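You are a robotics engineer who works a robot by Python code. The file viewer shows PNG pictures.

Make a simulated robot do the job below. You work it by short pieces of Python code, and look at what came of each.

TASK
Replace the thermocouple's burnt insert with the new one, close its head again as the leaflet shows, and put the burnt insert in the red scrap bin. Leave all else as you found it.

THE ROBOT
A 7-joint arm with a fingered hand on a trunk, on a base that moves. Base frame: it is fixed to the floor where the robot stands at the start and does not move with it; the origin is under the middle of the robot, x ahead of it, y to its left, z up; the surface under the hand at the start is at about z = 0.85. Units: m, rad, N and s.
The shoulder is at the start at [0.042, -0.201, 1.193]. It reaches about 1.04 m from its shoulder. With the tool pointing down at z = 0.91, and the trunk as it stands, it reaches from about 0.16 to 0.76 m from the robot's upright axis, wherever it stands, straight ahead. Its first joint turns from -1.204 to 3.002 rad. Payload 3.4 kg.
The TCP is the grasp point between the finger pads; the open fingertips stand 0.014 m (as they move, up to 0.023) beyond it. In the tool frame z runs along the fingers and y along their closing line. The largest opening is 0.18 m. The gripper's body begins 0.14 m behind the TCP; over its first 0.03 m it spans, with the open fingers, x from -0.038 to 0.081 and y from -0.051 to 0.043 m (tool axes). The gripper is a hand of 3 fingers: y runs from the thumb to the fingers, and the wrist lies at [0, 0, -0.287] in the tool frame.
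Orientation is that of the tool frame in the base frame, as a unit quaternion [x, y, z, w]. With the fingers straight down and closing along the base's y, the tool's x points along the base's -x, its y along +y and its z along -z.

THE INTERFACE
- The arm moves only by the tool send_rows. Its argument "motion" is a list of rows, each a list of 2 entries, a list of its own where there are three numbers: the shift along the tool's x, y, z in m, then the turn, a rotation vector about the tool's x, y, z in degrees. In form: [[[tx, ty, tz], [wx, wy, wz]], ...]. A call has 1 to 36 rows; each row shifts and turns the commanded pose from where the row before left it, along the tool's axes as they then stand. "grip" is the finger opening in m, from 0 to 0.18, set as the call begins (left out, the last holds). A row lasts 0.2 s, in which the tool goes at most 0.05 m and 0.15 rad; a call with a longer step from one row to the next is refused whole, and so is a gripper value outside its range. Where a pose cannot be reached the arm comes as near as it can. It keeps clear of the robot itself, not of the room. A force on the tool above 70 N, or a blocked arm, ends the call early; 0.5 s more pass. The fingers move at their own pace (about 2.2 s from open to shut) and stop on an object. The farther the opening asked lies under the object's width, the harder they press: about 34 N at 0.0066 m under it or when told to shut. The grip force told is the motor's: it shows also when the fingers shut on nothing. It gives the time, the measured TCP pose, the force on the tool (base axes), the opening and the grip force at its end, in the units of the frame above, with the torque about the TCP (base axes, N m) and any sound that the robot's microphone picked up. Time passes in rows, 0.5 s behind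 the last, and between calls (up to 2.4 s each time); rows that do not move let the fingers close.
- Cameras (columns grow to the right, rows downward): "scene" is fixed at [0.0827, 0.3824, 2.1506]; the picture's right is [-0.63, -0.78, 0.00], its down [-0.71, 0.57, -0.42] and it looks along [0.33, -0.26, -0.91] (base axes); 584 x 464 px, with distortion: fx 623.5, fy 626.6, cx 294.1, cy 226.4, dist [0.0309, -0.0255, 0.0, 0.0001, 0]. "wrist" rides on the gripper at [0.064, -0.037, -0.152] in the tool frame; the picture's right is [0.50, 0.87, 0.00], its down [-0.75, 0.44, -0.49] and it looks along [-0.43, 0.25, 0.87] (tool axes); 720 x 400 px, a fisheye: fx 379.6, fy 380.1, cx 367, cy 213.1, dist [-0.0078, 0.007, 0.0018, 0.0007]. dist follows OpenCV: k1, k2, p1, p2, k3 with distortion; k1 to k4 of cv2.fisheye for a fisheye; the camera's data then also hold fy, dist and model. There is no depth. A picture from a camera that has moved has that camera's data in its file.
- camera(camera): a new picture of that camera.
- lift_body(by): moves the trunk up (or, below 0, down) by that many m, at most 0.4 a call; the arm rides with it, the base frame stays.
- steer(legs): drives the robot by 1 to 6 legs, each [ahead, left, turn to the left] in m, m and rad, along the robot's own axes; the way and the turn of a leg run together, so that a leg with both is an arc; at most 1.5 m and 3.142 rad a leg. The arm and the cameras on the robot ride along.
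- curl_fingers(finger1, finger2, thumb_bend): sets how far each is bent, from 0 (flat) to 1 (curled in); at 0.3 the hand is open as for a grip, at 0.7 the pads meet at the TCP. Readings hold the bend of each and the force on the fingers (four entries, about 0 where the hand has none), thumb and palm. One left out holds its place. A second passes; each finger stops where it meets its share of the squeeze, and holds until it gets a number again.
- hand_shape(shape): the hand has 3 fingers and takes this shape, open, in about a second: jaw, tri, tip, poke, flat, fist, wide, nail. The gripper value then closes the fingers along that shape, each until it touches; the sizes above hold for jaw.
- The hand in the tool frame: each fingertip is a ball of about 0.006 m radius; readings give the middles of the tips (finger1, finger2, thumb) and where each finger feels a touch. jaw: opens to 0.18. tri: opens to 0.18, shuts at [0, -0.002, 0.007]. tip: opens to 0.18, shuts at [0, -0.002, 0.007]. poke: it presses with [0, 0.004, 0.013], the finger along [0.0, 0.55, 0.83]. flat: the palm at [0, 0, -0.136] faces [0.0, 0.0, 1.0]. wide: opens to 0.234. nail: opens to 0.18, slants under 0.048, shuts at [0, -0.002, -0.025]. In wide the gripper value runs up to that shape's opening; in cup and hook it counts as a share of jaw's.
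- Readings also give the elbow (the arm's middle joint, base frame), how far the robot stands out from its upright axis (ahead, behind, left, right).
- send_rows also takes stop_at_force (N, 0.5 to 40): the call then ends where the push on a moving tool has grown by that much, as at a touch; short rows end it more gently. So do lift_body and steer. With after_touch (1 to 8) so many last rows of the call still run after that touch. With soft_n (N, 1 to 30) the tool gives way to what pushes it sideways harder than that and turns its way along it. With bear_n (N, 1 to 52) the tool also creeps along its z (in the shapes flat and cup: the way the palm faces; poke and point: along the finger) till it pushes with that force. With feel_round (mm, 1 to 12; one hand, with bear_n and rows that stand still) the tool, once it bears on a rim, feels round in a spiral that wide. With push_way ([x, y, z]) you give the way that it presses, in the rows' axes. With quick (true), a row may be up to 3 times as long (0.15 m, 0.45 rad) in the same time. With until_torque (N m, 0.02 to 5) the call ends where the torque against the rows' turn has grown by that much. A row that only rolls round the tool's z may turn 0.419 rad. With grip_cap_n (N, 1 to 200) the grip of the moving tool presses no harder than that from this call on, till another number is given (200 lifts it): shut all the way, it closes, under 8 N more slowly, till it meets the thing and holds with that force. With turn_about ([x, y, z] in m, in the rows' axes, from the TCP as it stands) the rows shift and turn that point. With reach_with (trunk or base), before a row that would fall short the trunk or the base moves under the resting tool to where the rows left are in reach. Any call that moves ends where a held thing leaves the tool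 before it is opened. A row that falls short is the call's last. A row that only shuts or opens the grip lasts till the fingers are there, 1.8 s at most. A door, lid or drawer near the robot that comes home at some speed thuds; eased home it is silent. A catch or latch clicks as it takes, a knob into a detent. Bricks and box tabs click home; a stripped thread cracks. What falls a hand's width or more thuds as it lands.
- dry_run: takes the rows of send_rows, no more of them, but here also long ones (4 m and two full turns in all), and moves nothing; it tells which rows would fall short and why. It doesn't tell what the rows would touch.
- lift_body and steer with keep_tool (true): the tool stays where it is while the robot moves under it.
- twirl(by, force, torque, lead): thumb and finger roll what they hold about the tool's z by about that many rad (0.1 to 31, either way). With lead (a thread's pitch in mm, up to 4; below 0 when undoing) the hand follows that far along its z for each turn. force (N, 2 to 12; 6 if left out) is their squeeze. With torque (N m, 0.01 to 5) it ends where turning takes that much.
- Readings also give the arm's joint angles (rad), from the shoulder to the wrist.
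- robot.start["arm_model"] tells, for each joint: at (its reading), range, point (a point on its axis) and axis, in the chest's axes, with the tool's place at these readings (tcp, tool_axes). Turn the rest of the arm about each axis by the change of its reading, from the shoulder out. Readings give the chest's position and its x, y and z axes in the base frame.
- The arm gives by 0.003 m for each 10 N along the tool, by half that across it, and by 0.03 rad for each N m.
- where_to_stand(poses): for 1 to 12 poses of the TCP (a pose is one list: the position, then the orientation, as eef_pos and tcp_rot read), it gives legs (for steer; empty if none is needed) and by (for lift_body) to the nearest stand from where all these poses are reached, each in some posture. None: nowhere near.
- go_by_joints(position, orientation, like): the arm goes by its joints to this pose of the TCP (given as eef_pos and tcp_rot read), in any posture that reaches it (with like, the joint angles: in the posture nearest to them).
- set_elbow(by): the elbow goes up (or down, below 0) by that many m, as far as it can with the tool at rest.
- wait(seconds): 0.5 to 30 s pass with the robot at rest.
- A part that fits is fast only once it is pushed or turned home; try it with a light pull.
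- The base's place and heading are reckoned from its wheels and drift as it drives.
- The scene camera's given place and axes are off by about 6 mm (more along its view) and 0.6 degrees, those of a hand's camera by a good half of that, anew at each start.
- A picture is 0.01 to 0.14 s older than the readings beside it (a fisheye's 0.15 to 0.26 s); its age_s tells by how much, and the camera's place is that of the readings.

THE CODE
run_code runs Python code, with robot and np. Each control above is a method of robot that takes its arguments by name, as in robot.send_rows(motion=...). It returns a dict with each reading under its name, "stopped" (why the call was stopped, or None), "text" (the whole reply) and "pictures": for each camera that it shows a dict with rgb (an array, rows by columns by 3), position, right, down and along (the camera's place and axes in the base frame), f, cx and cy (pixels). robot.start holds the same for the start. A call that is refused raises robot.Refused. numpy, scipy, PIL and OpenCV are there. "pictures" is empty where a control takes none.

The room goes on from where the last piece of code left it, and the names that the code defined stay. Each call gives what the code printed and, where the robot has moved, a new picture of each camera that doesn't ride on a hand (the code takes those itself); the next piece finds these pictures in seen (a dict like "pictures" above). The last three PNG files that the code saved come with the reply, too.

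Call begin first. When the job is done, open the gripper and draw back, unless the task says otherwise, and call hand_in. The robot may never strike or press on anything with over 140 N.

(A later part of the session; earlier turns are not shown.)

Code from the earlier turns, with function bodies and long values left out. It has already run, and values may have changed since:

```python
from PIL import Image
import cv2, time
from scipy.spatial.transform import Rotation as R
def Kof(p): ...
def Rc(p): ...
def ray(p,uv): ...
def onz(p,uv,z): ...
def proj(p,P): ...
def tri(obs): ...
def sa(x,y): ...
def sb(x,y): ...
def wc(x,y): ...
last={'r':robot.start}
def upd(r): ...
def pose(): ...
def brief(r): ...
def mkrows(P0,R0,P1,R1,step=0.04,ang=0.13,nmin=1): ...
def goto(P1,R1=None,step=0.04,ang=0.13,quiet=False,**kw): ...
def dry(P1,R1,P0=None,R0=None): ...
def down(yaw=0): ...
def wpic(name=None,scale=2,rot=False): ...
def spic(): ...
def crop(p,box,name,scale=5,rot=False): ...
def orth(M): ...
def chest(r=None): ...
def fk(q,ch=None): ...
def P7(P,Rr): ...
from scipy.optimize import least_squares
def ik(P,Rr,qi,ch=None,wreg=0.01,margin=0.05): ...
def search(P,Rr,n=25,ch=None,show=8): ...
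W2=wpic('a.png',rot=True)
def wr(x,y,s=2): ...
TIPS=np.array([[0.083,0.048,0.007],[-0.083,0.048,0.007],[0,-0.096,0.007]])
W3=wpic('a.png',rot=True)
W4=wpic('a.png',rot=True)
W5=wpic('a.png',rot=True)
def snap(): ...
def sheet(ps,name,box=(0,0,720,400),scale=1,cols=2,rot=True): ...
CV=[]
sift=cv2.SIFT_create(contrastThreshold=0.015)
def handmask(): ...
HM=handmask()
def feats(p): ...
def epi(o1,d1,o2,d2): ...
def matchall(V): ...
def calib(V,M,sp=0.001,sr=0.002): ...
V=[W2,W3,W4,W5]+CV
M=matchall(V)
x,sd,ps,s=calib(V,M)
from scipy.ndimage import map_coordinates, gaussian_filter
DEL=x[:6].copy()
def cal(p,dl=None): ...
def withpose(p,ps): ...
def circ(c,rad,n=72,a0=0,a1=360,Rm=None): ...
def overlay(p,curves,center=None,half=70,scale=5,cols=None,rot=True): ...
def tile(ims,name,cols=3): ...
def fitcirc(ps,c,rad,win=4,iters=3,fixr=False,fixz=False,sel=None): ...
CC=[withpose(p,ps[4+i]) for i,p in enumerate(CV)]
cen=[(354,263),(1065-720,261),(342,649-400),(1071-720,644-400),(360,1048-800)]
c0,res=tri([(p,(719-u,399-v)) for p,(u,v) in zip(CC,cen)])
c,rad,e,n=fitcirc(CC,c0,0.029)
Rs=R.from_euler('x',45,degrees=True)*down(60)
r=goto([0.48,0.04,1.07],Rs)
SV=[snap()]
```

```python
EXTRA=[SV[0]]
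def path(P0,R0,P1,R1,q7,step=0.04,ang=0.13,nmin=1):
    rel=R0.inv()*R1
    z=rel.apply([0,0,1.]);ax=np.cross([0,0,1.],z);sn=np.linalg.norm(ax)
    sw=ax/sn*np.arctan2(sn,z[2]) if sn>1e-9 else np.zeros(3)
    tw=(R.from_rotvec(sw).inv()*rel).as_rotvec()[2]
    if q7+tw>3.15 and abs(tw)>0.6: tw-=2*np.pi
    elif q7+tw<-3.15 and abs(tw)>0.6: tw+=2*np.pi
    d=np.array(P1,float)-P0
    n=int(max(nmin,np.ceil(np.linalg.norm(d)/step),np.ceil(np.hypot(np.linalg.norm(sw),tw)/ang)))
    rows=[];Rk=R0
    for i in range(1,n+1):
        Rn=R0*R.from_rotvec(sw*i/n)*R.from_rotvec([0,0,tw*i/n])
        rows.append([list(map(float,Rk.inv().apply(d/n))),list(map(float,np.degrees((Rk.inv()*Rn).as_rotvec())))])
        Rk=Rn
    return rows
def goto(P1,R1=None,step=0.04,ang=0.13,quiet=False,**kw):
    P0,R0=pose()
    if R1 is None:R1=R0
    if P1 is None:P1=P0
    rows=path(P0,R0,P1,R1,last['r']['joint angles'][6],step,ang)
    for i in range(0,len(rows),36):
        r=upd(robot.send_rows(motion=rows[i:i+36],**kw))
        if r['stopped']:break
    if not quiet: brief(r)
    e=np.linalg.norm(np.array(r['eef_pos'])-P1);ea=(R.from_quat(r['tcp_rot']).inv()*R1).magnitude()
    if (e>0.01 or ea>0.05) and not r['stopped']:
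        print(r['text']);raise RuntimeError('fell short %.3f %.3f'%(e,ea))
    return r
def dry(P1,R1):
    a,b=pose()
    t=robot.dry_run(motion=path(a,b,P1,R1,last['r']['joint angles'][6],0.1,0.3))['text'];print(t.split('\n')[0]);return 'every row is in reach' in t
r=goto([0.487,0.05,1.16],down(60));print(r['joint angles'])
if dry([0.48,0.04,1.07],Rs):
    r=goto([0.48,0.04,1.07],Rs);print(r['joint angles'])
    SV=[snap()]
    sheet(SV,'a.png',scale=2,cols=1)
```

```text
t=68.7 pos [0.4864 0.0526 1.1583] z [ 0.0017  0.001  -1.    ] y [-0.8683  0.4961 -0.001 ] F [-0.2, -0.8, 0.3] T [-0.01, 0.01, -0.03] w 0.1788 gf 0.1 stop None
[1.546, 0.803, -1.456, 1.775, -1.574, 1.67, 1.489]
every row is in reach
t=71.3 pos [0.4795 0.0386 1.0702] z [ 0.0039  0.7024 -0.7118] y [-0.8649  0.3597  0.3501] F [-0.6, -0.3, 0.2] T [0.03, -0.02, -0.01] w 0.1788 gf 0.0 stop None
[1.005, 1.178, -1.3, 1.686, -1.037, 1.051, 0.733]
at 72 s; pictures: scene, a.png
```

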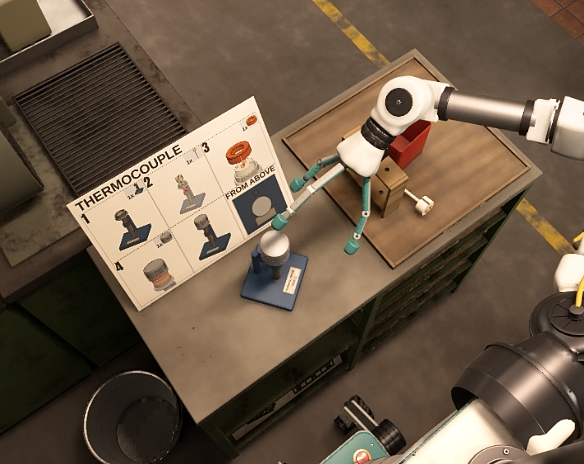

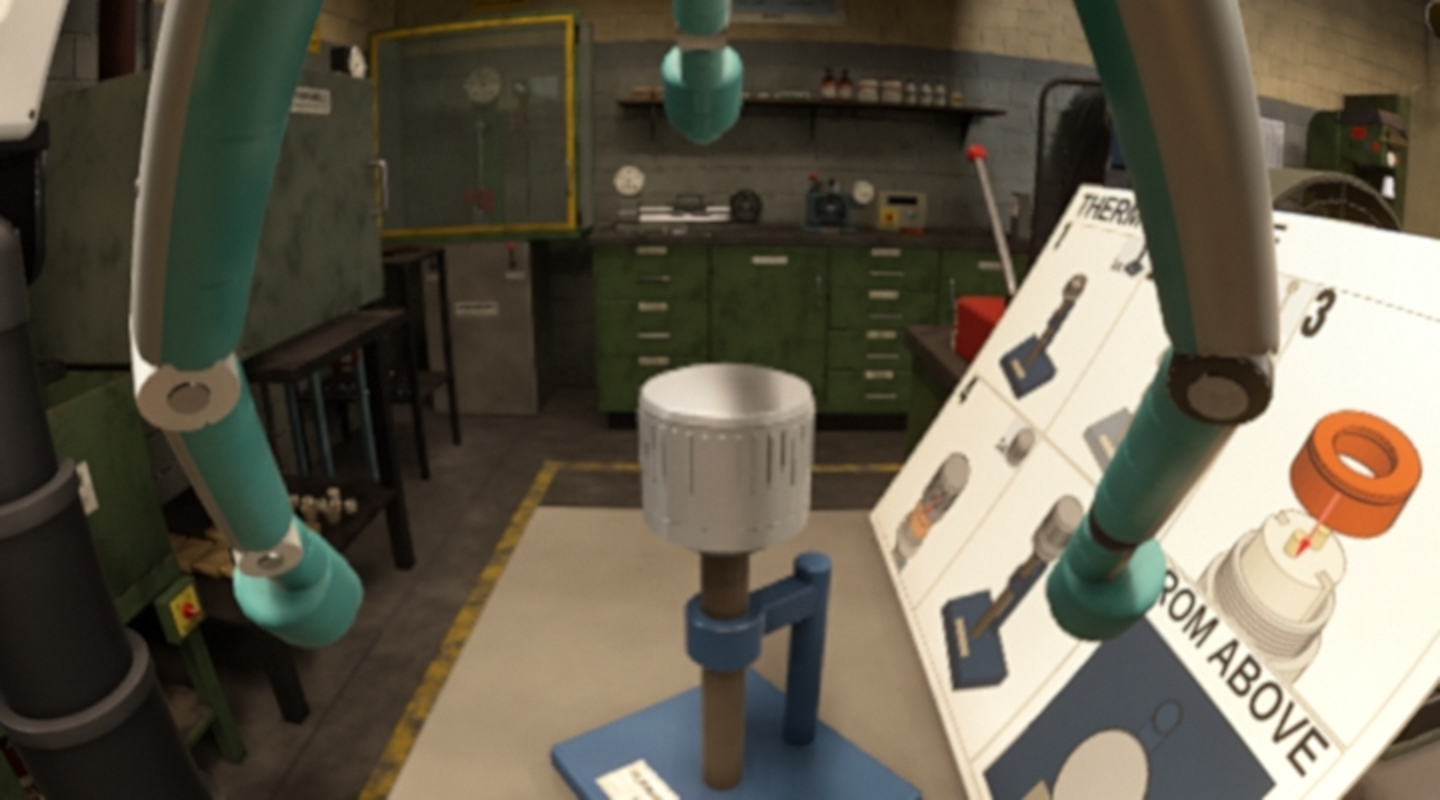

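```python
r=goto([0.46,-0.05,1.15],down(60))
TV=[]
for P,yaw in [([0.45,-0.22,1.10],60),([0.43,-0.24,1.08],-30),([0.43,-0.24,1.08],150)]:
    if dry(P,down(yaw)):
        r=goto(P,down(yaw));print(r['joint angles'])
        TV.append(snap())
sheet(TV,'a.png')
```

```text
t=73.5 pos [ 0.4594 -0.0489  1.1494] z [-0.004   0.0069 -1.    ] y [-0.866   0.5     0.0069] F [0.6, -0.6, -0.6] T [-0.04, 0.0, 0.01] w 0.1788 gf 0.1 stop None
every row is in reach
t=75.1 pos [ 0.4526 -0.2223  1.1003] z [ 0.0025  0.0037 -1.    ] y [-0.866   0.5    -0.0003] F [-0.3, -0.1, 0.6] T [-0.04, 0.01, 0.0] w 0.1788 gf 0.0 stop None
[1.386, 1.367, -1.377, 1.724, -1.611, 1.587, 0.874]
every row is in reach
t=78.8 pos [ 0.4286 -0.238   1.0797] z [-0.0019  0.0005 -1.    ] y [ 0.4986  0.8668 -0.0005] F [0.4, -0.9, 0.3] T [-0.01, 0.0, -0.01] w 0.1788 gf 0.0 stop None
[1.288, 1.436, -1.328, 1.765, -1.621, 1.541, 2.416]
every row is in reach
t=84.9 pos [ 0.4296 -0.2403  1.0805] z [ 0.0019 -0.0005 -1.    ] y [-0.4969 -0.8678 -0.0005] F [0.1, -0.6, 0.0] T [0.01, 0.01, 0.01] w 0.1788 gf 0.0 stop None
[1.196, 1.433, -1.236, 1.756, -1.634, 1.541, -0.737]
at 85 s; pictures: scene, a.png
```

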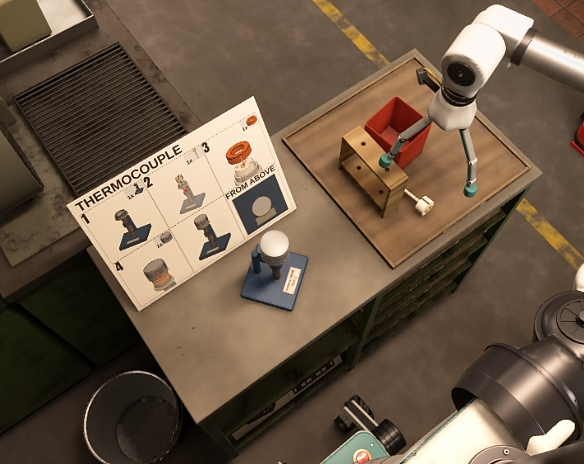

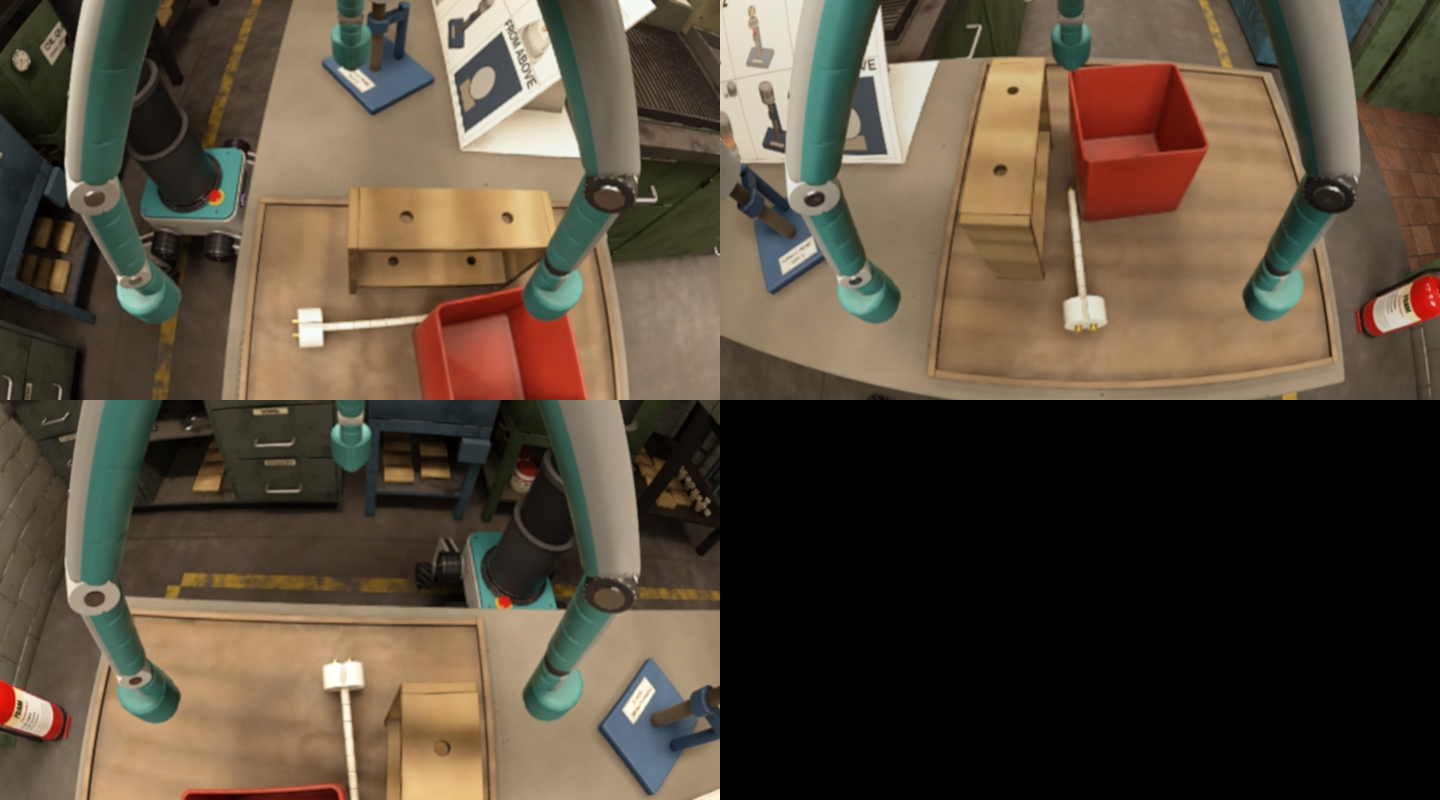

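```python
V=[W2,W3,W4,W5]+CV+EXTRA+SV+TV
M=matchall(V);print(len(M),sum(len(a) for i,j,a,b in M))
x,sd,ps,s=calib(V,M,sp=0.0008,sr=0.002);print(x[:6],sd[:6]);print(x[6:].reshape(-1,6))
DEL=x[:6].copy()
VC=[withpose(p,q) for p,q in zip(V,ps)]
CC=VC[4:9];TC=VC[-3:];SC=VC[-4]
c,rad,e,n=fitcirc(CC,[0.4866,0.117,1.046],0.0277);print(c,rad,e,n)
tile([overlay(SC,[circ(c,rad),circ(c-[0,0,0.04],0.029),circ(c-[0,0,0.05],0.029)],half=100,scale=5)],'a.png')
tile([overlay(p,[[[0.42,-0.24,0.87]]],half=60,scale=5) for p in TC],'b.png')
```

```text
85 5574
[-0.0006 -0.0071 -0.0021 -0.0025 -0.0001  0.0048] [0.0003 0.0006 0.0009 0.0006 0.0009 0.0012]
[[ 0.0002 -0.0008  0.0003 -0.0037  0.0044  0.0003]
 [-0.0008 -0.0002  0.     -0.0008  0.0018  0.0001]
 [-0.0002 -0.0011  0.0004 -0.     -0.0006 -0.0018]
 [-0.0006  0.0001 -0.     -0.0005 -0.0028 -0.0005]
 [ 0.0001  0.0005 -0.0002 -0.0001 -0.001  -0.0015]
 [ 0.0002  0.001   0.0016  0.0007  0.0008  0.    ]
 [-0.0003  0.0001  0.0005 -0.0003  0.      0.0016]
 [ 0.0011 -0.0004 -0.0007 -0.001  -0.0011  0.0006]
 [ 0.0001  0.0002 -0.0001  0.0006 -0.0012  0.0008]
 [-0.0003 -0.0001 -0.0004  0.0001 -0.0011 -0.001 ]
 [ 0.0001  0.0008 -0.0004  0.0013 -0.0003  0.0007]
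 [-0.0001  0.0003 -0.0008  0.0016  0.0009  0.0003]
 [ 0.0005 -0.0002  0.0011 -0.0007 -0.0006 -0.0005]
 [ 0.0001 -0.0003 -0.0013 -0.0005  0.0002 -0.    ]]
[0.4868 0.117  1.0452] 0.02770195620086739 0.00020492830764469623 426
at 85 s; pictures: a.png, b.png
```

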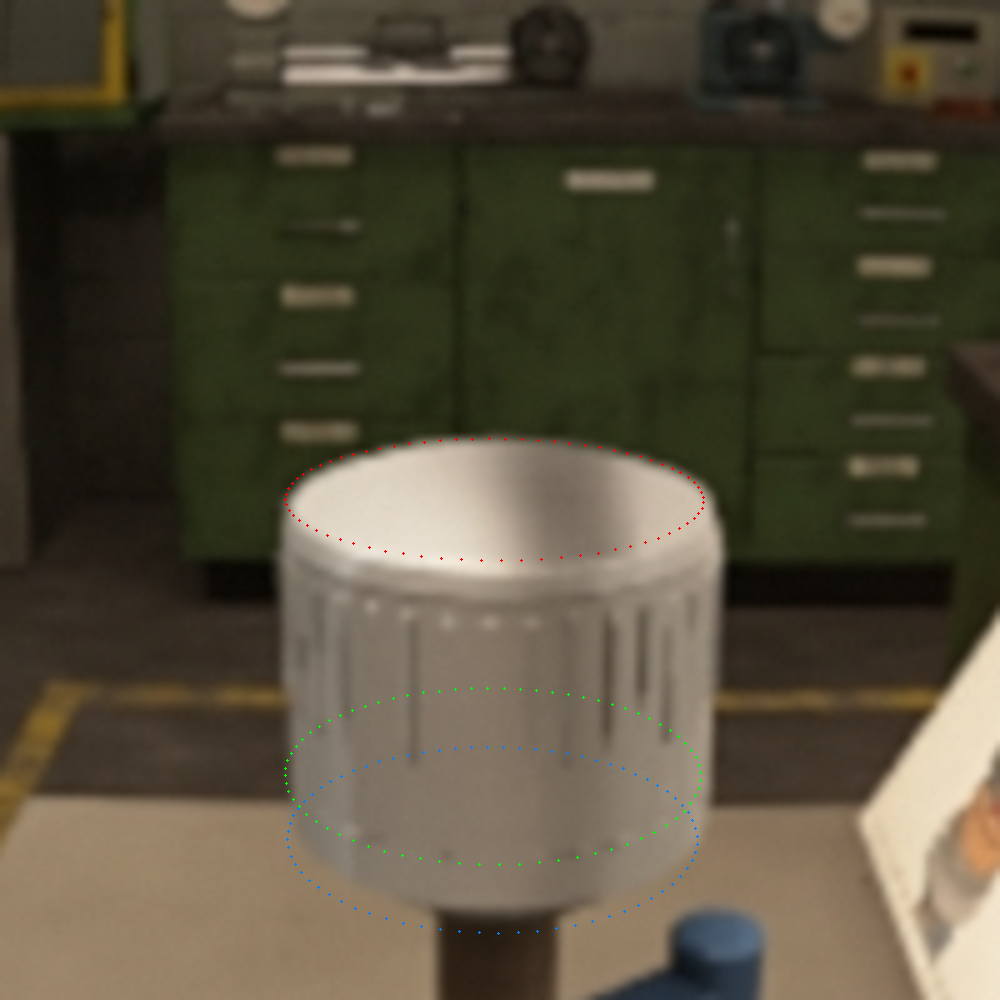

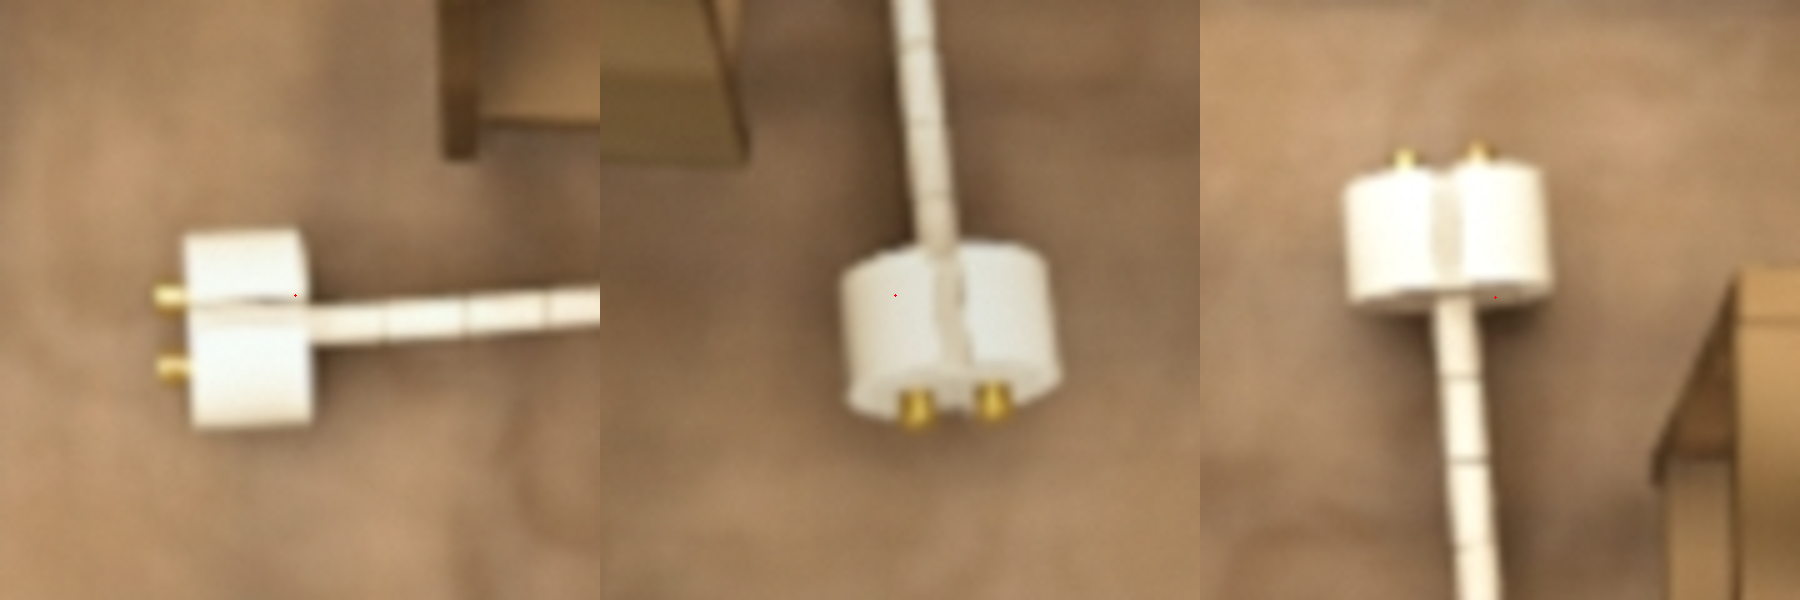

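```python
def unt(p,P,xy,half,scale,idx=0,cols=3):
    c=proj(p,P)[0];x0,y0=int(c[0]-half),int(c[1]-half);W=2*half*scale
    x=xy[0]%W;y=xy[1]%W
    return (x0+(W-1-x+.5)/scale-.5,y0+(W-1-y+.5)/scale-.5)
def T3(a,b,c_,P=[0.42,-0.24,0.87]):
    return tri([(p,unt(p,P,q,60,5)) for p,q in zip(TC,[a,b,c_]) if q is not None])
print('term L',T3((160,295),(917,412),(1479,150)))
print('term R',T3((162,369),(993,404),(1405,156)))
print('joint2',T3((466,317),(925,122),(1470,460)))
print('joint3',T3((546,310),(917,42),(1478,548)))
def sh(x,y): return (719-x%720,399-y%400)
print('hole1',tri([(TC[0],sh(406,216.5)),(TC[1],sh(1000.5,170)),(TC[2],sh(442.5,748))]))
print('hole2',tri([(TC[0],sh(507.5,217.5)),(TC[1],sh(1013,90))]))
print('tip',onz(TC[1],sh(1071,187),0.863))
print('bin',tri([(TC[0],sh(438,305)),(TC[1],sh(1079,166))]),tri([(TC[1],sh(1079,166)),(TC[2],sh(344,788))]),tri([(TC[1],sh(1208,147)),(TC[2],sh(186,792))]))
print('tray corner',tri([(TC[0],sh(259,198)),(TC[1],sh(929,376)),(TC[2],sh(484,618))]))
print('rack top corner',tri([(TC[0],sh(349,249)),(TC[1],sh(1031,224)),(TC[2],sh(401,683))]),tri([(TC[0],sh(349,188)),(TC[1],sh(962,224)),(TC[2],sh(476,682))]))
for z in (0.87,0.88,0.89):print('lower holes',onz(TC[0],sh(393,261.5),z),onz(TC[0],sh(471,260.5),z))
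for q in [(1069,70),(1174,64)]: print(onz(TC[1],sh(*q),0.99))
```

```text
term L (array([ 0.3951, -0.2433,  0.8858]), array([0.0003, 0.0006, 0.0004]))
term R (array([ 0.3962, -0.2574,  0.8854]), array([0.0002, 0.0002, 0.0004]))
joint2 (array([ 0.4534, -0.2453,  0.8757]), array([0.0005, 0.0008, 0.0006]))
joint3 (array([ 0.4697, -0.2439,  0.8754]), array([0.0003, 0.0007, 0.0007]))
hole1 (array([ 0.492 , -0.1862,  0.9984]), array([0.0005, 0.0009, 0.0004]))
hole2 (array([ 0.5709, -0.1892,  0.9996]), array([0.0005, 0.0005]))
tip [ 0.5534 -0.2379  0.863 ]
bin (array([ 0.5185, -0.2448,  0.9612]), array([0.0002, 0.0002])) (array([ 0.5153, -0.2454,  0.9661]), array([0.0005, 0.0005])) (array([ 0.5264, -0.3531,  0.9786]), array([0.0014, 0.0014]))
tray corner (array([ 0.3438, -0.097 ,  0.862 ]), array([0.0007, 0.0021, 0.0027]))
rack top corner (array([ 0.4498, -0.2104,  0.9978]), array([0.0006, 0.0011, 0.0008])) (array([ 0.4503, -0.1608,  0.9958]), array([0.0007, 0.0019, 0.0013]))
lower holes [ 0.4953 -0.1776  0.87  ] [ 0.5806 -0.1795  0.87  ]
lower holes [ 0.4942 -0.1809  0.88  ] [ 0.5772 -0.1827  0.88  ]
lower holes [ 0.4931 -0.1842  0.89  ] [ 0.5738 -0.186   0.89  ]
[ 0.6043 -0.2367  0.99  ]
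[ 0.6162 -0.337   0.99  ]
at 85 s; pictures: none, as the robot has not moved
```

```python
cmd={}
def reset_cmd():
    cmd['P'],cmd['R']=pose();cmd['n']=1
reset_cmd()
def send(rows,free=True,quiet=False,**kw):
    P,Rr=cmd['P'].copy(),cmd['R']
    for i in range(0,len(rows),36):
        r=upd(robot.send_rows(motion=rows[i:i+36],**kw))
        if r['stopped']:break
    for t,w in rows:
        P=P+Rr.apply(t);Rr=Rr*R.from_rotvec(np.radians(w))
    Pm,Rm=pose();dP=Pm-P;dR=(Rm*Rr.inv()).as_rotvec()
    if not quiet: brief(r);print('   innov mm',np.round(dP*1000,1),'mrad',np.round(dR*1000,1),'q7',r['joint angles'][6])
    if r['stopped'] or any(k in kw for k in('bear_n','soft_n')): reset_cmd()
    elif np.linalg.norm(dP)>0.012 or np.linalg.norm(dR)>0.08:
        reset_cmd();print(r['text']);raise RuntimeError('fell short')
    else:
        if free:
            cmd['n']+=1;K=max(1/cmd['n'],0.25)
        else:K=0
        cmd['P']=P+K*dP;cmd['R']=R.from_rotvec(K*dR)*Rr
    return r
def goto(P1,R1=None,step=0.04,ang=0.13,nmin=1,**kw):
    if R1 is None:R1=cmd['R']
    if P1 is None:P1=cmd['P']
    return send(path(cmd['P'],cmd['R'],P1,R1,last['r']['joint angles'][6],step,ang,nmin),**kw)
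def hold(n=2,**kw):
    return send([[[0,0,0],[0,0,0]]]*n,free=False,**kw)
TC0=np.array([0.4868,0.117])
def at(z,xy=None): 
    xy=TC0 if xy is None else xy
    return np.array([xy[0],xy[1],z])
r=goto([0.45,-0.05,1.16],down(60))
r=goto(at(1.14),down(0),grip=0.09)
r=goto(at(1.10),down(0))
r=goto(at(1.075),down(0))
print(r['joint angles'])
p=cal(snap())
tips=p['tcp']+p['rot'].apply(np.array(p['r']['fingertips']))
tile([overlay(p,[circ(at(1.0445),0.0277)]+[circ(t,0.006,24) for t in tips],half=150,scale=3)],'a.png')
```

```text
t=88.5 pos [ 0.4491 -0.0517  1.1589] z [ 0.0062  0.0013 -1.    ] y [-0.8669  0.4985 -0.0047] F [-0.1, 0.2, 0.9] T [0.01, 0.0, 0.03] w 0.1788 gf 0.0 stop None
   innov mm [-0.9 -1.7 -1.1] mrad [ 1.3 -6.2  1.8] q7 1.337
t=90.9 pos [0.4876 0.118  1.139 ] z [-0.002  0.002 -1.   ] y [0.002 1.    0.002] F [0.4, 0.0, 1.1] T [-0.01, -0.02, -0.02] w 0.0895 gf 0.0 stop None
   innov mm [ 0.8  1.  -1. ] mrad [ 2.  2. -2.] q7 2.644
t=91.6 pos [0.4872 0.1189 1.0986] z [ 0.     0.002 -1.   ] y [0.    1.    0.002] F [-0.2, 0.4, -0.2] T [-0.01, 0.01, 0.0] w 0.0895 gf 0.1 stop None
   innov mm [ 0.4  1.9 -1.4] mrad [ 2.  0. -0.] q7 2.635
t=92.4 pos [0.487  0.1171 1.074 ] z [ 0.     0.004 -1.   ] y [0.    1.    0.004] F [0.4, -0.1, -0.8] T [-0.02, 0.02, 0.02] w 0.0895 gf 0.0 stop None
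   innov mm [ 0.2  0.1 -1. ] mrad [ 4. -0. -0.] q7 2.623
[1.325, 0.639, -1.323, 1.73, -1.756, 1.698, 2.623]
at 93 s; pictures: scene, a.png
```

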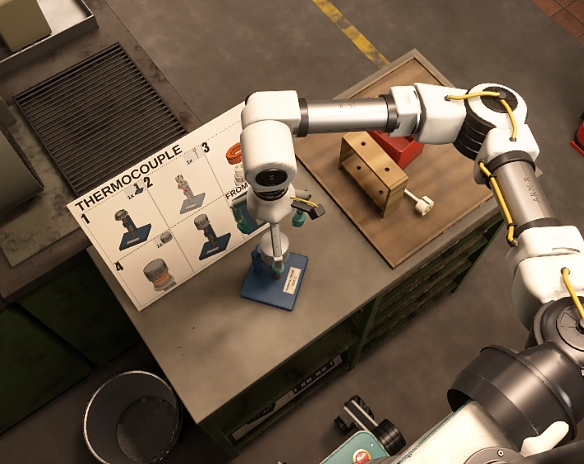

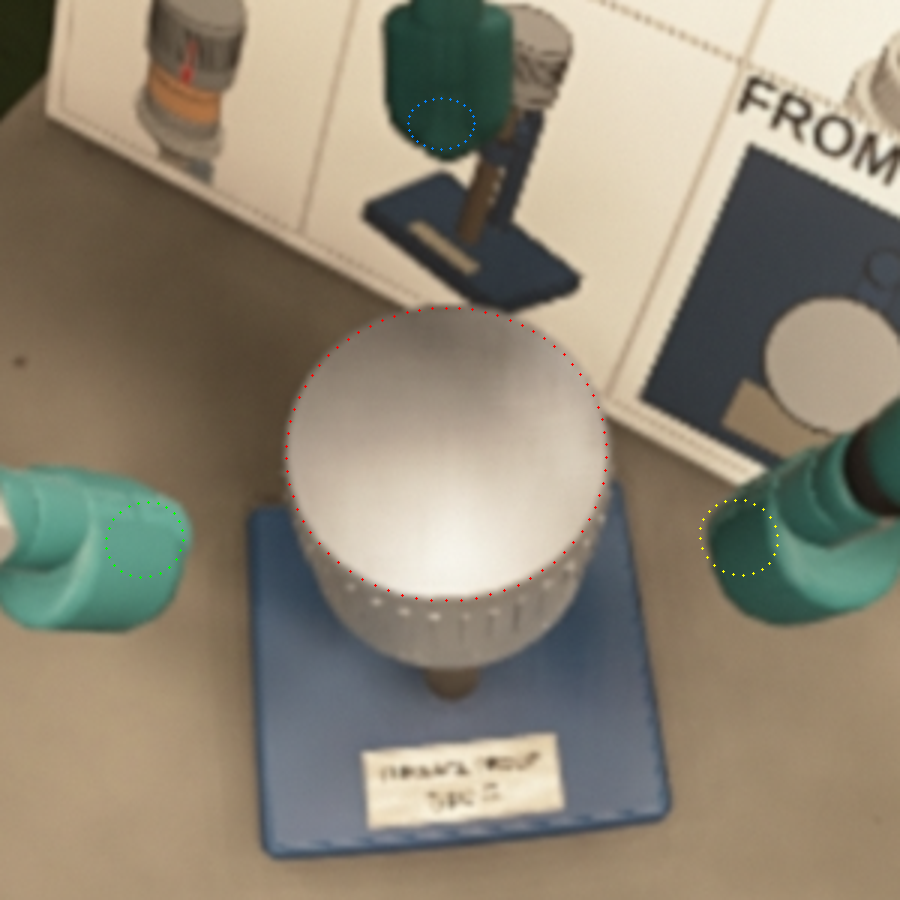

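```python
REF0=p
r=goto(at(1.032),down(0),step=0.015)
r=hold(3,grip=0.066)
r=hold(5,grip=0.0,grip_cap_n=8)
print(r['text'])
```

```text
t=94.1 pos [0.4878 0.1162 1.0319] z [-0.002  0.004 -1.   ] y [0.    1.    0.004] F [0.6, 0.3, -0.1] T [-0.03, -0.01, 0.0] w 0.0895 gf 0.0 stop None
   innov mm [ 1.  -0.8 -0.1] mrad [ 4.  2. -0.] q7 2.608
t=95.2 pos [0.4877 0.1162 1.0318] z [ 0.     0.004 -1.   ] y [0.    1.    0.004] F [-0.4, 0.3, 0.3] T [0.0, 0.0, -0.03] w 0.0677 gf 0.0 stop None
   innov mm [ 0.7 -0.6 -0.2] mrad [ 3.  -0.5 -0. ] q7 2.608
t=96.8 pos [0.4876 0.1159 1.0315] z [ 0.     0.004 -1.   ] y [0.    1.    0.004] F [-1.1, -0.1, -0.9] T [0.0, 0.02, -0.02] w 0.0548 gf 7.9 stop None
   innov mm [ 0.5 -0.9 -0.5] mrad [ 3.  -0.5 -0. ] q7 2.608
clock: 96.8
eef_pos: [0.4876, 0.1159, 1.0315]
tcp_rot: [0.0, 1.0, 0.002, 0.0]
ft_force: [-1.1, -0.1, -0.9]
mean force: [-0.19, -0.46, 0.05]
ft_torque: [0.0, 0.02, -0.02]
gripper_width: 0.0548
grip_force: 7.9
shape: tip
bend: [0.58, 0.58, 0.58]
finger forces: [7.1, 6.6, 0.0, 0.0, 8.0, 0.1]
fingertips: [[0.029, 0.0174, 0.0074], [-0.028, 0.0173, 0.0064], [0.0006, -0.032, 0.0066]]
touch: [[0.0259, 0.0153, 0.0077], [-0.0256, 0.0145, 0.0066], [-0.0002, -0.0279, 0.0068]]
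joint angles: [1.265, 0.641, -1.351, 1.714, -1.812, 1.639, 2.608]
elbow: [0.3353, -0.2019, 1.3049]
joints allow a turn about the tool's z of: [0.349, -5.585]
trunk travel left (down, up): [-0.502, 0.04]
robot x, y, heading: [-0.0001, 0.2009, 0.001]
stands out: [0.594, 0.268, 0.266, 0.488]
chest position: [0.0051, 0.1973, 1.3972]
chest axes: [[1.0, -0.0012, -0.0041], [0.0012, 1.0, 0.0039], [0.0041, -0.0039, 1.0]]
at 97 s; pictures: scene
```

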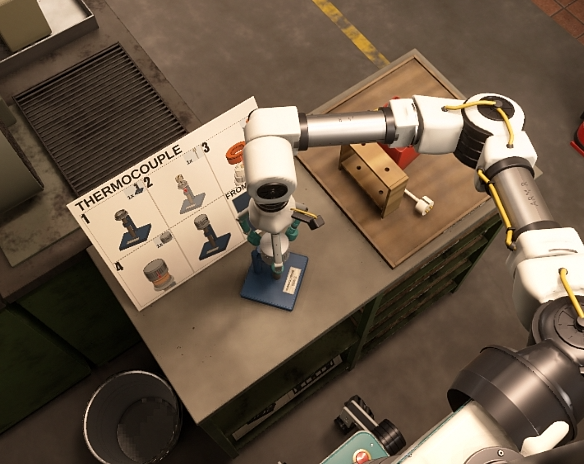

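```python
r=hold(3,grip=0.0,grip_cap_n=25)
print(r['finger forces'],r['fingertips'])
A=cal(snap())
for k in range(2):
    r=send([[[0,0,0],[0,0,-2.5]]]*4,free=False,until_torque=1.0)
    print(r['finger forces'],r['fingertips'],[l for l in r['text'].split('\n') if 'sound' in l or 'heard' in l])
B=cal(snap())
def plate(p): return overlay(p,[circ(at(1.0445),0.0277),PLATE],center=(367,170),half=150,scale=2)
cs=[onz(REF0,unt(REF0,at(1.0445),q,150,3),0.868) for q in [(250,512),(266,853),(668,810)]]
print(cs)
cs.append(cs[0]+cs[2]-cs[1])
PLATE=np.concatenate([np.linspace(cs[i],cs[(i+1)%4],25) for i in range(4)])
tile([plate(A),plate(B)],'a.png')
```

```text
t=97.7 pos [0.4886 0.1147 1.0316] z [ 0.     0.004 -1.   ] y [0.    1.    0.004] F [-1.2, -1.5, 0.0] T [0.04, 0.0, -0.06] w 0.054 gf 24.8 stop None
   innov mm [ 1.5 -2.1 -0.4] mrad [ 3.  -0.5 -0. ] q7 2.609
[22.5, 22.5, 0.1, 0.0, 25.5, 0.0] [[0.0288, 0.0171, 0.0076], [-0.027, 0.0172, 0.0067], [0.0005, -0.0314, 0.006]]
t=99.6 pos [0.4881 0.1148 1.0316] z [-0.004  -0.0003 -1.    ] y [-0.1634  0.9866  0.0003] F [-1.0, -2.4, 0.6] T [0.07, -0.02, -0.28] w 0.0537 gf 25.0 stop None
   innov mm [ 1.  -2.  -0.4] mrad [ -1.4   3.5 -10.4] q7 2.447
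[24.0, 24.7, 0.0, 0.1, 25.2, 0.0] [[0.0278, 0.0182, 0.007], [-0.0295, 0.0152, 0.0067], [0.0005, -0.0314, 0.006]] []
t=101.0 pos [0.4868 0.1162 1.0333] z [-0.0016 -0.0023 -1.    ] y [-0.3389  0.9408 -0.0016] F [2.9, -0.6, -0.3] T [0.03, 0.02, -0.1] w 0.0539 gf 25.5 stop None
   innov mm [-0.2 -0.6  1.3] mrad [-3.3  1.1 -3.3] q7 2.271
[25.3, 22.3, 0.0, 0.0, 25.1, 0.1] [[0.0291, 0.0168, 0.0068], [-0.0257, 0.0187, 0.0058], [0.0005, -0.0314, 0.006]] []
[array([0.5004, 0.2026, 0.868 ]), array([0.4075, 0.1366, 0.868 ]), array([0.4803, 0.036 , 0.868 ])]
at 102 s; pictures: scene, a.png
```

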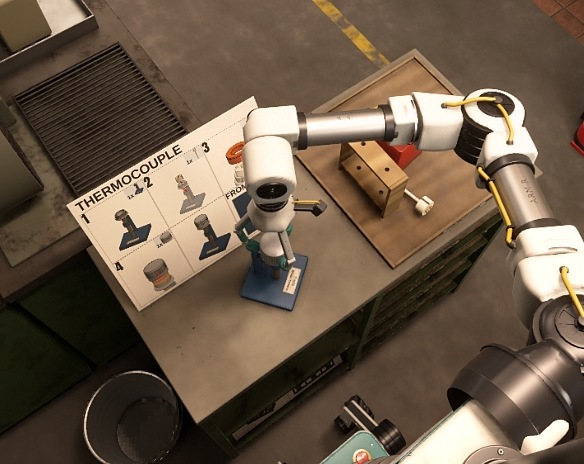

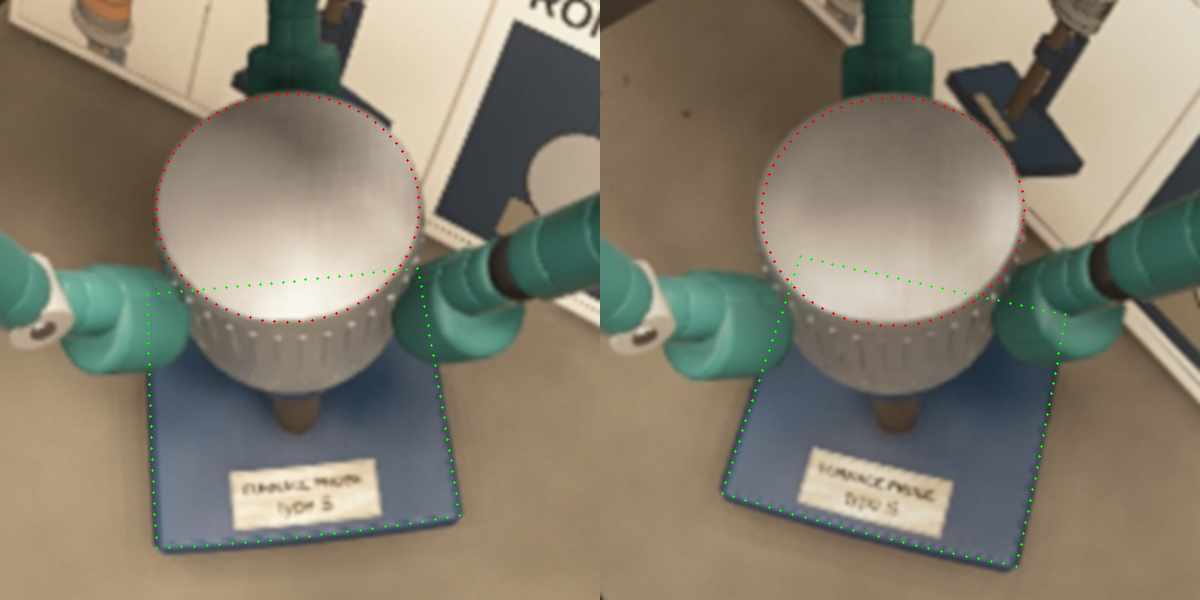

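```python
turned=20.
def turn(deg,lead=0.003,per=10,dz=0,**kw):
    # deg>0: anticlockwise seen from above (undo)
    n=int(np.ceil(abs(deg)/per))
    rows=[[[0,0,float(-(lead*deg/360+dz)/n)],[0,0,float(-deg/n)]]]*n+[[[0,0,0],[0,0,0]]]*2
    r=send(rows,free=False,quiet=True,**kw)
    snd=[l for l in r['text'].split('\n') if 'sound' in l or 'heard' in l]
    print('pos',r['eef_pos'],'cmdz %.4f'%cmd['P'][2],'F',r.get('mean force',r['ft_force']),'T',r['ft_torque'],'q7',r['joint angles'][6],'w',r['gripper_width'],r['stopped'],snd)
    return r
r=hold(2,grip=0.0,grip_cap_n=15)
for k in range(5):
    r=turn(58,until_torque=0.6);turned+=58
    if r['stopped'] or np.linalg.norm(r['ft_force'])>12:break
B=cal(snap());tile([plate(B)],'a.png')
```

```text
t=102.5 pos [0.4863 0.1165 1.0336] z [ 0.  0. -1.] y [-0.3426  0.9395  0.    ] F [1.6, -0.3, -0.6] T [-0.03, -0.01, 0.1] w 0.0539 gf 15.1 stop None
   innov mm [-0.7 -0.3  1.6] mrad [-1.  -0.5  0.6] q7 2.265
pos [0.4885, 0.1155, 1.0328] cmdz 1.0325 F [0.9, 1.2, -0.01] T [0.04, -0.03, -0.01] q7 1.26 w 0.0541 None []
pos [0.4882, 0.1157, 1.0331] cmdz 1.0329 F [-0.08, 3.12, 0.37] T [0.03, -0.03, -0.04] q7 0.244 w 0.0542 None []
pos [0.4878, 0.1158, 1.033] cmdz 1.0334 F [-0.44, 2.78, -1.47] T [0.07, -0.01, -0.03] q7 -0.763 w 0.0542 None []
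pos [0.4875, 0.1154, 1.0335] cmdz 1.0339 F [-0.96, 2.45, -3.66] T [0.04, 0.03, -0.03] q7 -1.765 w 0.0542 None []
pos [0.4869, 0.115, 1.035] cmdz 1.0344 F [-1.05, 2.17, -4.73] T [0.04, 0.03, -0.03] q7 -2.777 w 0.0538 None []
at 113 s; pictures: scene, a.png
```

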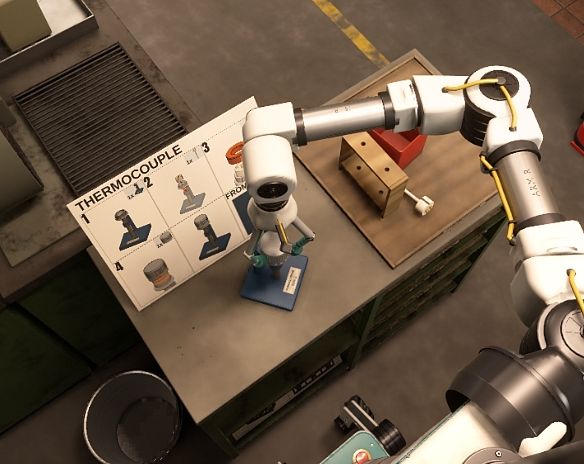

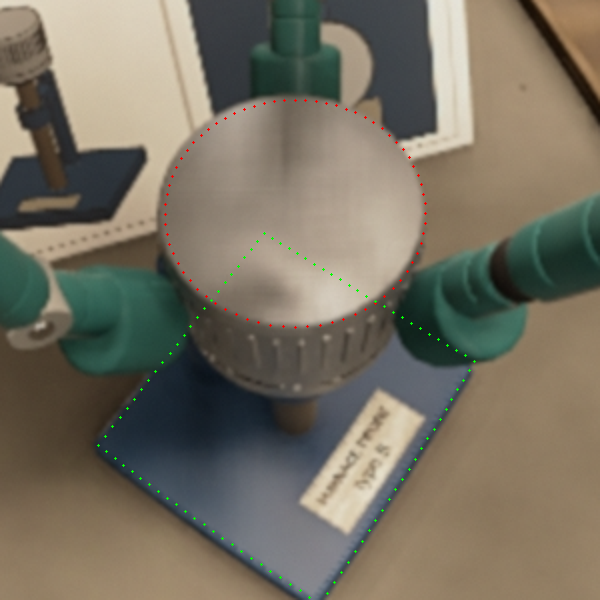

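```python
def spin(deg,**kw):
    n=int(np.ceil(abs(deg)/22))
    return send([[[0,0,0],[0,0,float(-deg/n)]]]*n,**kw)
r=hold(3,grip=0.08)
r=spin(-160);r=spin(-160)
r=goto(at(1.0335),down(-10))
r=hold(2,grip=0.066,quiet=True)
r=hold(4,grip=0.0,grip_cap_n=15)
r=turn(10,dz=0.001);turned+=10
for k in range(5):
    r=turn(62,lead=0.002,until_torque=0.6);turned+=62
    if r['stopped'] or np.linalg.norm(r['ft_force'])>12:break
print(turned)
```

```text
t=116.1 pos [0.4865 0.1167 1.0335] z [-0.0008 -0.0018 -1.    ] y [ 0.7638  0.6455 -0.0018] F [-0.1, 0.1, -0.4] T [0.02, -0.01, -0.02] w 0.0798 gf 0.1 stop None
   innov mm [-0.6 -0.1 -0.9] mrad [-2.8  0.3  3.5] q7 -2.77
t=118.3 pos [0.4884 0.117  1.0353] z [-0.003  -0.0033 -1.    ] y [-0.4986 -0.8668  0.0044] F [-0.4, 0.4, -0.2] T [-0.03, -0.01, 0.0] w 0.0798 gf 0.0 stop None
   innov mm [1.3 0.2 0.9] mrad [-4.3  2.5  1.6] q7 0.012
t=120.5 pos [0.4882 0.1166 1.0352] z [-0.0045 -0.0056 -1.    ] y [ 0.1694  0.9855 -0.0063] F [0.8, -0.4, 0.3] T [0.0, 0.01, -0.02] w 0.0798 gf 0.0 stop None
   innov mm [ 0.8 -0.2  0.6] mrad [-5.5  3.4  3.9] q7 2.782
t=121.1 pos [0.4872 0.1162 1.0342] z [-0.0045 -0.0056 -1.    ] y [ 0.1694  0.9855 -0.0063] F [1.2, -0.5, -0.7] T [-0.01, -0.01, 0.01] w 0.0798 gf 0.1 stop None
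   innov mm [ 0.4 -0.8  0.7] mrad [-5.6  4.5  4.3] q7 2.786
t=123.9 pos [0.4879 0.1162 1.033 ] z [-0.0045 -0.0056 -1.    ] y [ 0.1694  0.9855 -0.0063] F [1.1, -1.0, 1.0] T [0.03, -0.01, 0.0] w 0.0523 gf 14.9 stop None
   innov mm [ 1.  -0.6 -0.7] mrad [-4.2  3.4  3.2] q7 2.786
pos [0.4882, 0.1162, 1.0333] cmdz 1.0348 F [-1.75, -0.69, -2.97] T [0.02, 0.02, -0.01] q7 2.62 w 0.0523 None []
pos [0.4884, 0.1158, 1.034] cmdz 1.0351 F [0.81, -1.16, -0.03] T [-0.01, -0.03, -0.05] q7 1.546 w 0.0527 None []
pos [0.4885, 0.1163, 1.0341] cmdz 1.0354 F [1.56, -0.58, -0.17] T [0.0, -0.04, -0.08] q7 0.466 w 0.0528 None []
pos [0.4873, 0.1174, 1.0352] cmdz 1.0358 F [2.33, 1.97, 0.14] T [0.06, 0.03, -0.02] q7 -0.613 w 0.0528 None []
pos [0.487, 0.1173, 1.0353] cmdz 1.0361 F [-0.71, 1.19, 0.28] T [0.02, 0.04, -0.01] q7 -1.691 w 0.0528 None []
pos [0.4868, 0.1169, 1.0357] cmdz 1.0365 F [-0.59, 0.8, 0.61] T [-0.01, 0.05, -0.04] q7 -2.77 w 0.0528 None []
630.0
at 134 s; pictures: scene
```

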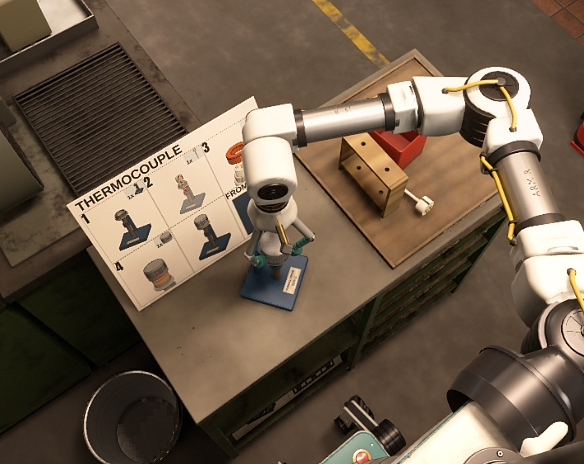

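```python
def dz(d,n=2,**kw):
    # base-frame shift (3-vector or z)
    v=np.array([0,0,d]) if np.isscalar(d) else np.array(d,float)
    t=list(map(float,cmd['R'].inv().apply(v/n)))
    r=send([[t,[0,0,0]]]*n+[[[0,0,0],[0,0,0]]]*3,free=False,quiet=True,**kw)
    snd=[l for l in r['text'].split('\n') if 'sound' in l or 'heard' in l]
    print('pos',r['eef_pos'],'cmd',cmd['P'],'F',r.get('mean force',r['ft_force']),'T',r['ft_torque'],'w',r['gripper_width'],r['stopped'],snd)
    return r
def Fm(r): return np.array(r.get('mean force',r['ft_force']))
tot=0
for k in range(4):
    r=dz(0.001);tot+=0.001
    if Fm(r)[2]<-4:break
print(tot)
```

```text
pos [0.4868, 0.1154, 1.0348] cmd [0.4869 0.1168 1.0375] F [-1.17, 0.57, -1.89] T [0.03, 0.05, -0.06] w 0.0528 None []
pos [0.4869, 0.1154, 1.035] cmd [0.4869 0.1168 1.0385] F [-2.1, 0.81, -4.12] T [0.02, 0.01, 0.0] w 0.0528 None []
0.002
at 137 s; pictures: scene
```

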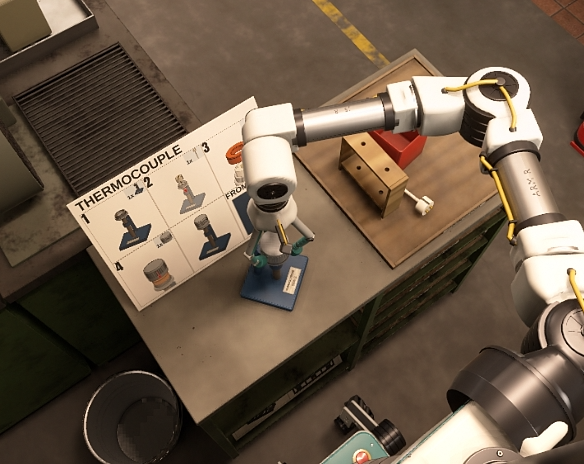

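```python
r=dz(-0.002)
def regrip(z,yaw=-10,cap=15,back=-320):
    hold(3,grip=0.08,quiet=True)
    spin(back/2,quiet=True);spin(back/2,quiet=True)
    goto(at(z),down(yaw),quiet=True)
    hold(2,grip=0.066,quiet=True)
    return hold(4,grip=0.0,grip_cap_n=cap)
regrip(1.0355)
r=turn(10,dz=0.002);turned+=10
for k in range(7):
    r=turn(44,lead=0.002,until_torque=0.6);turned+=44
    if r['stopped'] or np.linalg.norm(r['ft_force'])>12:break
    if Fm(r)[2]>-2:
        r=dz(0.0015)
        if Fm(r)[2]>-2:
            r=dz(0.0015)
            if Fm(r)[2]>-2: print('free?');break
print(turned)
```

```text
pos [0.4867, 0.1153, 1.0347] cmd [0.4869 0.1168 1.0365] F [-2.31, 1.07, -0.08] T [0.02, 0.03, 0.0] w 0.0527 None []
t=147.2 pos [0.4873 0.1167 1.0346] z [ 0.0016 -0.0042 -1.    ] y [ 0.1734  0.9848 -0.0038] F [-0.4, -1.3, 0.3] T [0.04, -0.05, -0.02] w 0.0546 gf 14.8 stop None
   innov mm [ 0.4 -0.1 -0.4] mrad [-3.1 -1.2  0.2] q7 2.796
Traceback (most recent call last):
  File "code30", line 10, in <module>
    r=turn(10,dz=0.002);turned+=10
  File "code27", line 7, in turn
    r=send(rows,free=False,quiet=True,**kw)
  File "code24", line 9, in send
    r=upd(robot.send_rows(motion=rows[i:i+36],**kw))
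          ~~~~~~~~~~~~~~~^^^^^^^^^^^^^^^^^^^^^^^^^^
Refused: row 1 steps farther than a row can; nothing moved
at 147 s; pictures: scene
```

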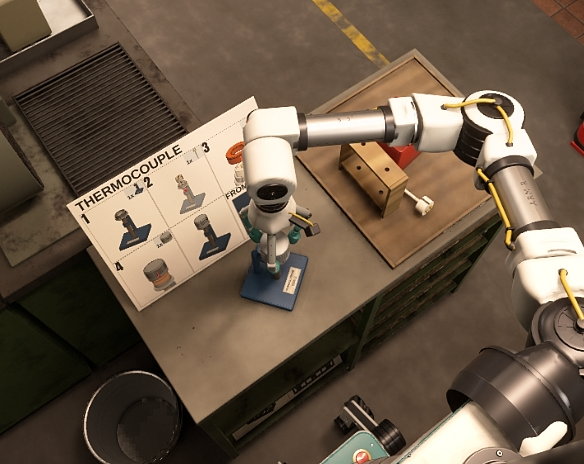

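```python
def turn(deg,lead=0.002,per=8,dz=0,**kw):
    n=int(np.ceil(abs(deg)/per))
    rows=[[[0,0,float(-(lead*deg/360+dz)/n)],[0,0,float(-deg/n)]]]*n+[[[0,0,0],[0,0,0]]]*2
    r=send(rows,free=False,quiet=True,**kw)
    snd=[l for l in r['text'].split('\n') if 'sound' in l or 'heard' in l]
    print('pos',r['eef_pos'],'cmdz %.4f'%cmd['P'][2],'F',r.get('mean force',r['ft_force']),'T',r['ft_torque'],'q7',r['joint angles'][6],'w',r['gripper_width'],r['stopped'],snd)
    return r
def undo_stroke():
    global turned
    r=turn(10,dz=0.002);turned+=10
    for k in range(7):
        r=turn(44,lead=0.002,until_torque=0.6);turned+=44
        if r['stopped'] or np.linalg.norm(r['ft_force'])>12:break
        if Fm(r)[2]>-2:
            r=dz(0.0015)
            if Fm(r)[2]>-2:
                r=dz(0.0015)
                if Fm(r)[2]>-2: print('free?');break
    print(turned)
undo_stroke()
```

```text
pos [0.4873, 0.1164, 1.0341] cmdz 1.0370 F [-1.07, 0.58, -4.96] T [0.05, -0.02, -0.04] q7 2.615 w 0.0547 None []
pos [0.4877, 0.116, 1.0345] cmdz 1.0372 F [-2.37, -1.28, -6.49] T [0.05, 0.02, -0.03] q7 1.852 w 0.0546 None []
pos [0.4876, 0.1164, 1.0341] cmdz 1.0375 F [1.45, -1.75, -6.6] T [0.01, -0.05, -0.02] q7 1.094 w 0.0544 None []
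pos [0.4885, 0.1152, 1.035] cmdz 1.0377 F [0.54, -0.38, -4.12] T [0.02, -0.01, -0.02] q7 0.33 w 0.0544 None []
pos [0.4876, 0.1171, 1.0348] cmdz 1.0380 F [1.13, -0.38, -1.93] T [0.03, -0.03, -0.03] q7 -0.435 w 0.0543 None []
pos [0.4874, 0.1168, 1.0349] cmd [0.4869 0.1168 1.0395] F [2.27, 1.21, -4.07] T [0.05, -0.03, -0.01] w 0.0543 None []
pos [0.4877, 0.1169, 1.0351] cmdz 1.0397 F [1.77, 1.09, -6.06] T [-0.02, -0.06, -0.05] q7 -1.204 w 0.0543 None []
pos [0.4875, 0.1171, 1.0354] cmdz 1.0400 F [0.54, 1.1, -7.14] T [-0.03, -0.03, -0.02] q7 -1.967 w 0.0539 None []
pos [0.4861, 0.1167, 1.0367] cmdz 1.0402 F [0.4, 0.03, -5.86] T [-0.02, -0.03, -0.02] q7 -2.731 w 0.0539 None []
948.0
at 161 s; pictures: scene
```

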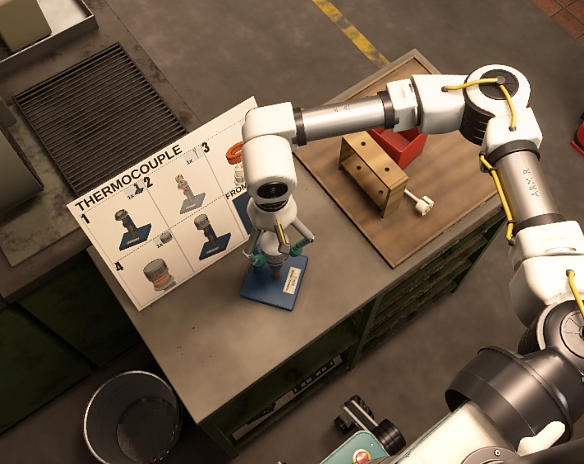

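```python
r=dz(-0.003)
regrip(1.037)
undo_stroke()
B=cal(snap());tile([plate(B)],'a.png')
```

```text
pos [0.4861, 0.1167, 1.0363] cmd [0.4869 0.1168 1.0372] F [0.15, -0.75, -1.12] T [0.0, -0.08, -0.02] w 0.054 None []
t=171.9 pos [0.4871 0.1162 1.0364] z [ 0.0022  0.0018 -1.    ] y [0.1753 0.9845 0.0022] F [0.3, -1.4, 0.2] T [0.02, -0.02, 0.0] w 0.0541 gf 14.6 stop None
   innov mm [ 0.4 -0.7 -0.4] mrad [ 1.3 -2.1 -1.3] q7 2.801
pos [0.4871, 0.1163, 1.0371] cmdz 1.0389 F [0.44, -0.03, -5.41] T [0.07, -0.01, -0.04] q7 2.632 w 0.054 None []
pos [0.4871, 0.1164, 1.0372] cmdz 1.0391 F [-0.6, -1.04, -4.65] T [0.0, -0.01, -0.09] q7 1.862 w 0.054 None []
pos [0.4871, 0.116, 1.0373] cmdz 1.0394 F [-1.29, -0.34, -4.36] T [-0.03, 0.04, -0.04] q7 1.103 w 0.0541 None []
pos [0.4873, 0.1163, 1.0377] cmdz 1.0396 F [-0.08, -0.5, -1.07] T [0.0, 0.02, -0.04] q7 0.33 w 0.0541 None []
pos [0.4879, 0.1153, 1.0391] cmd [0.4866 0.1168 1.0411] F [-0.39, -0.26, -1.15] T [-0.01, -0.01, -0.04] w 0.0543 None []
pos [0.488, 0.117, 1.0414] cmd [0.4866 0.1168 1.0426] F [-0.17, -1.05, -0.93] T [-0.04, 0.02, 0.01] w 0.0543 None []
free?
1090.0
at 181 s; pictures: scene, a.png
```

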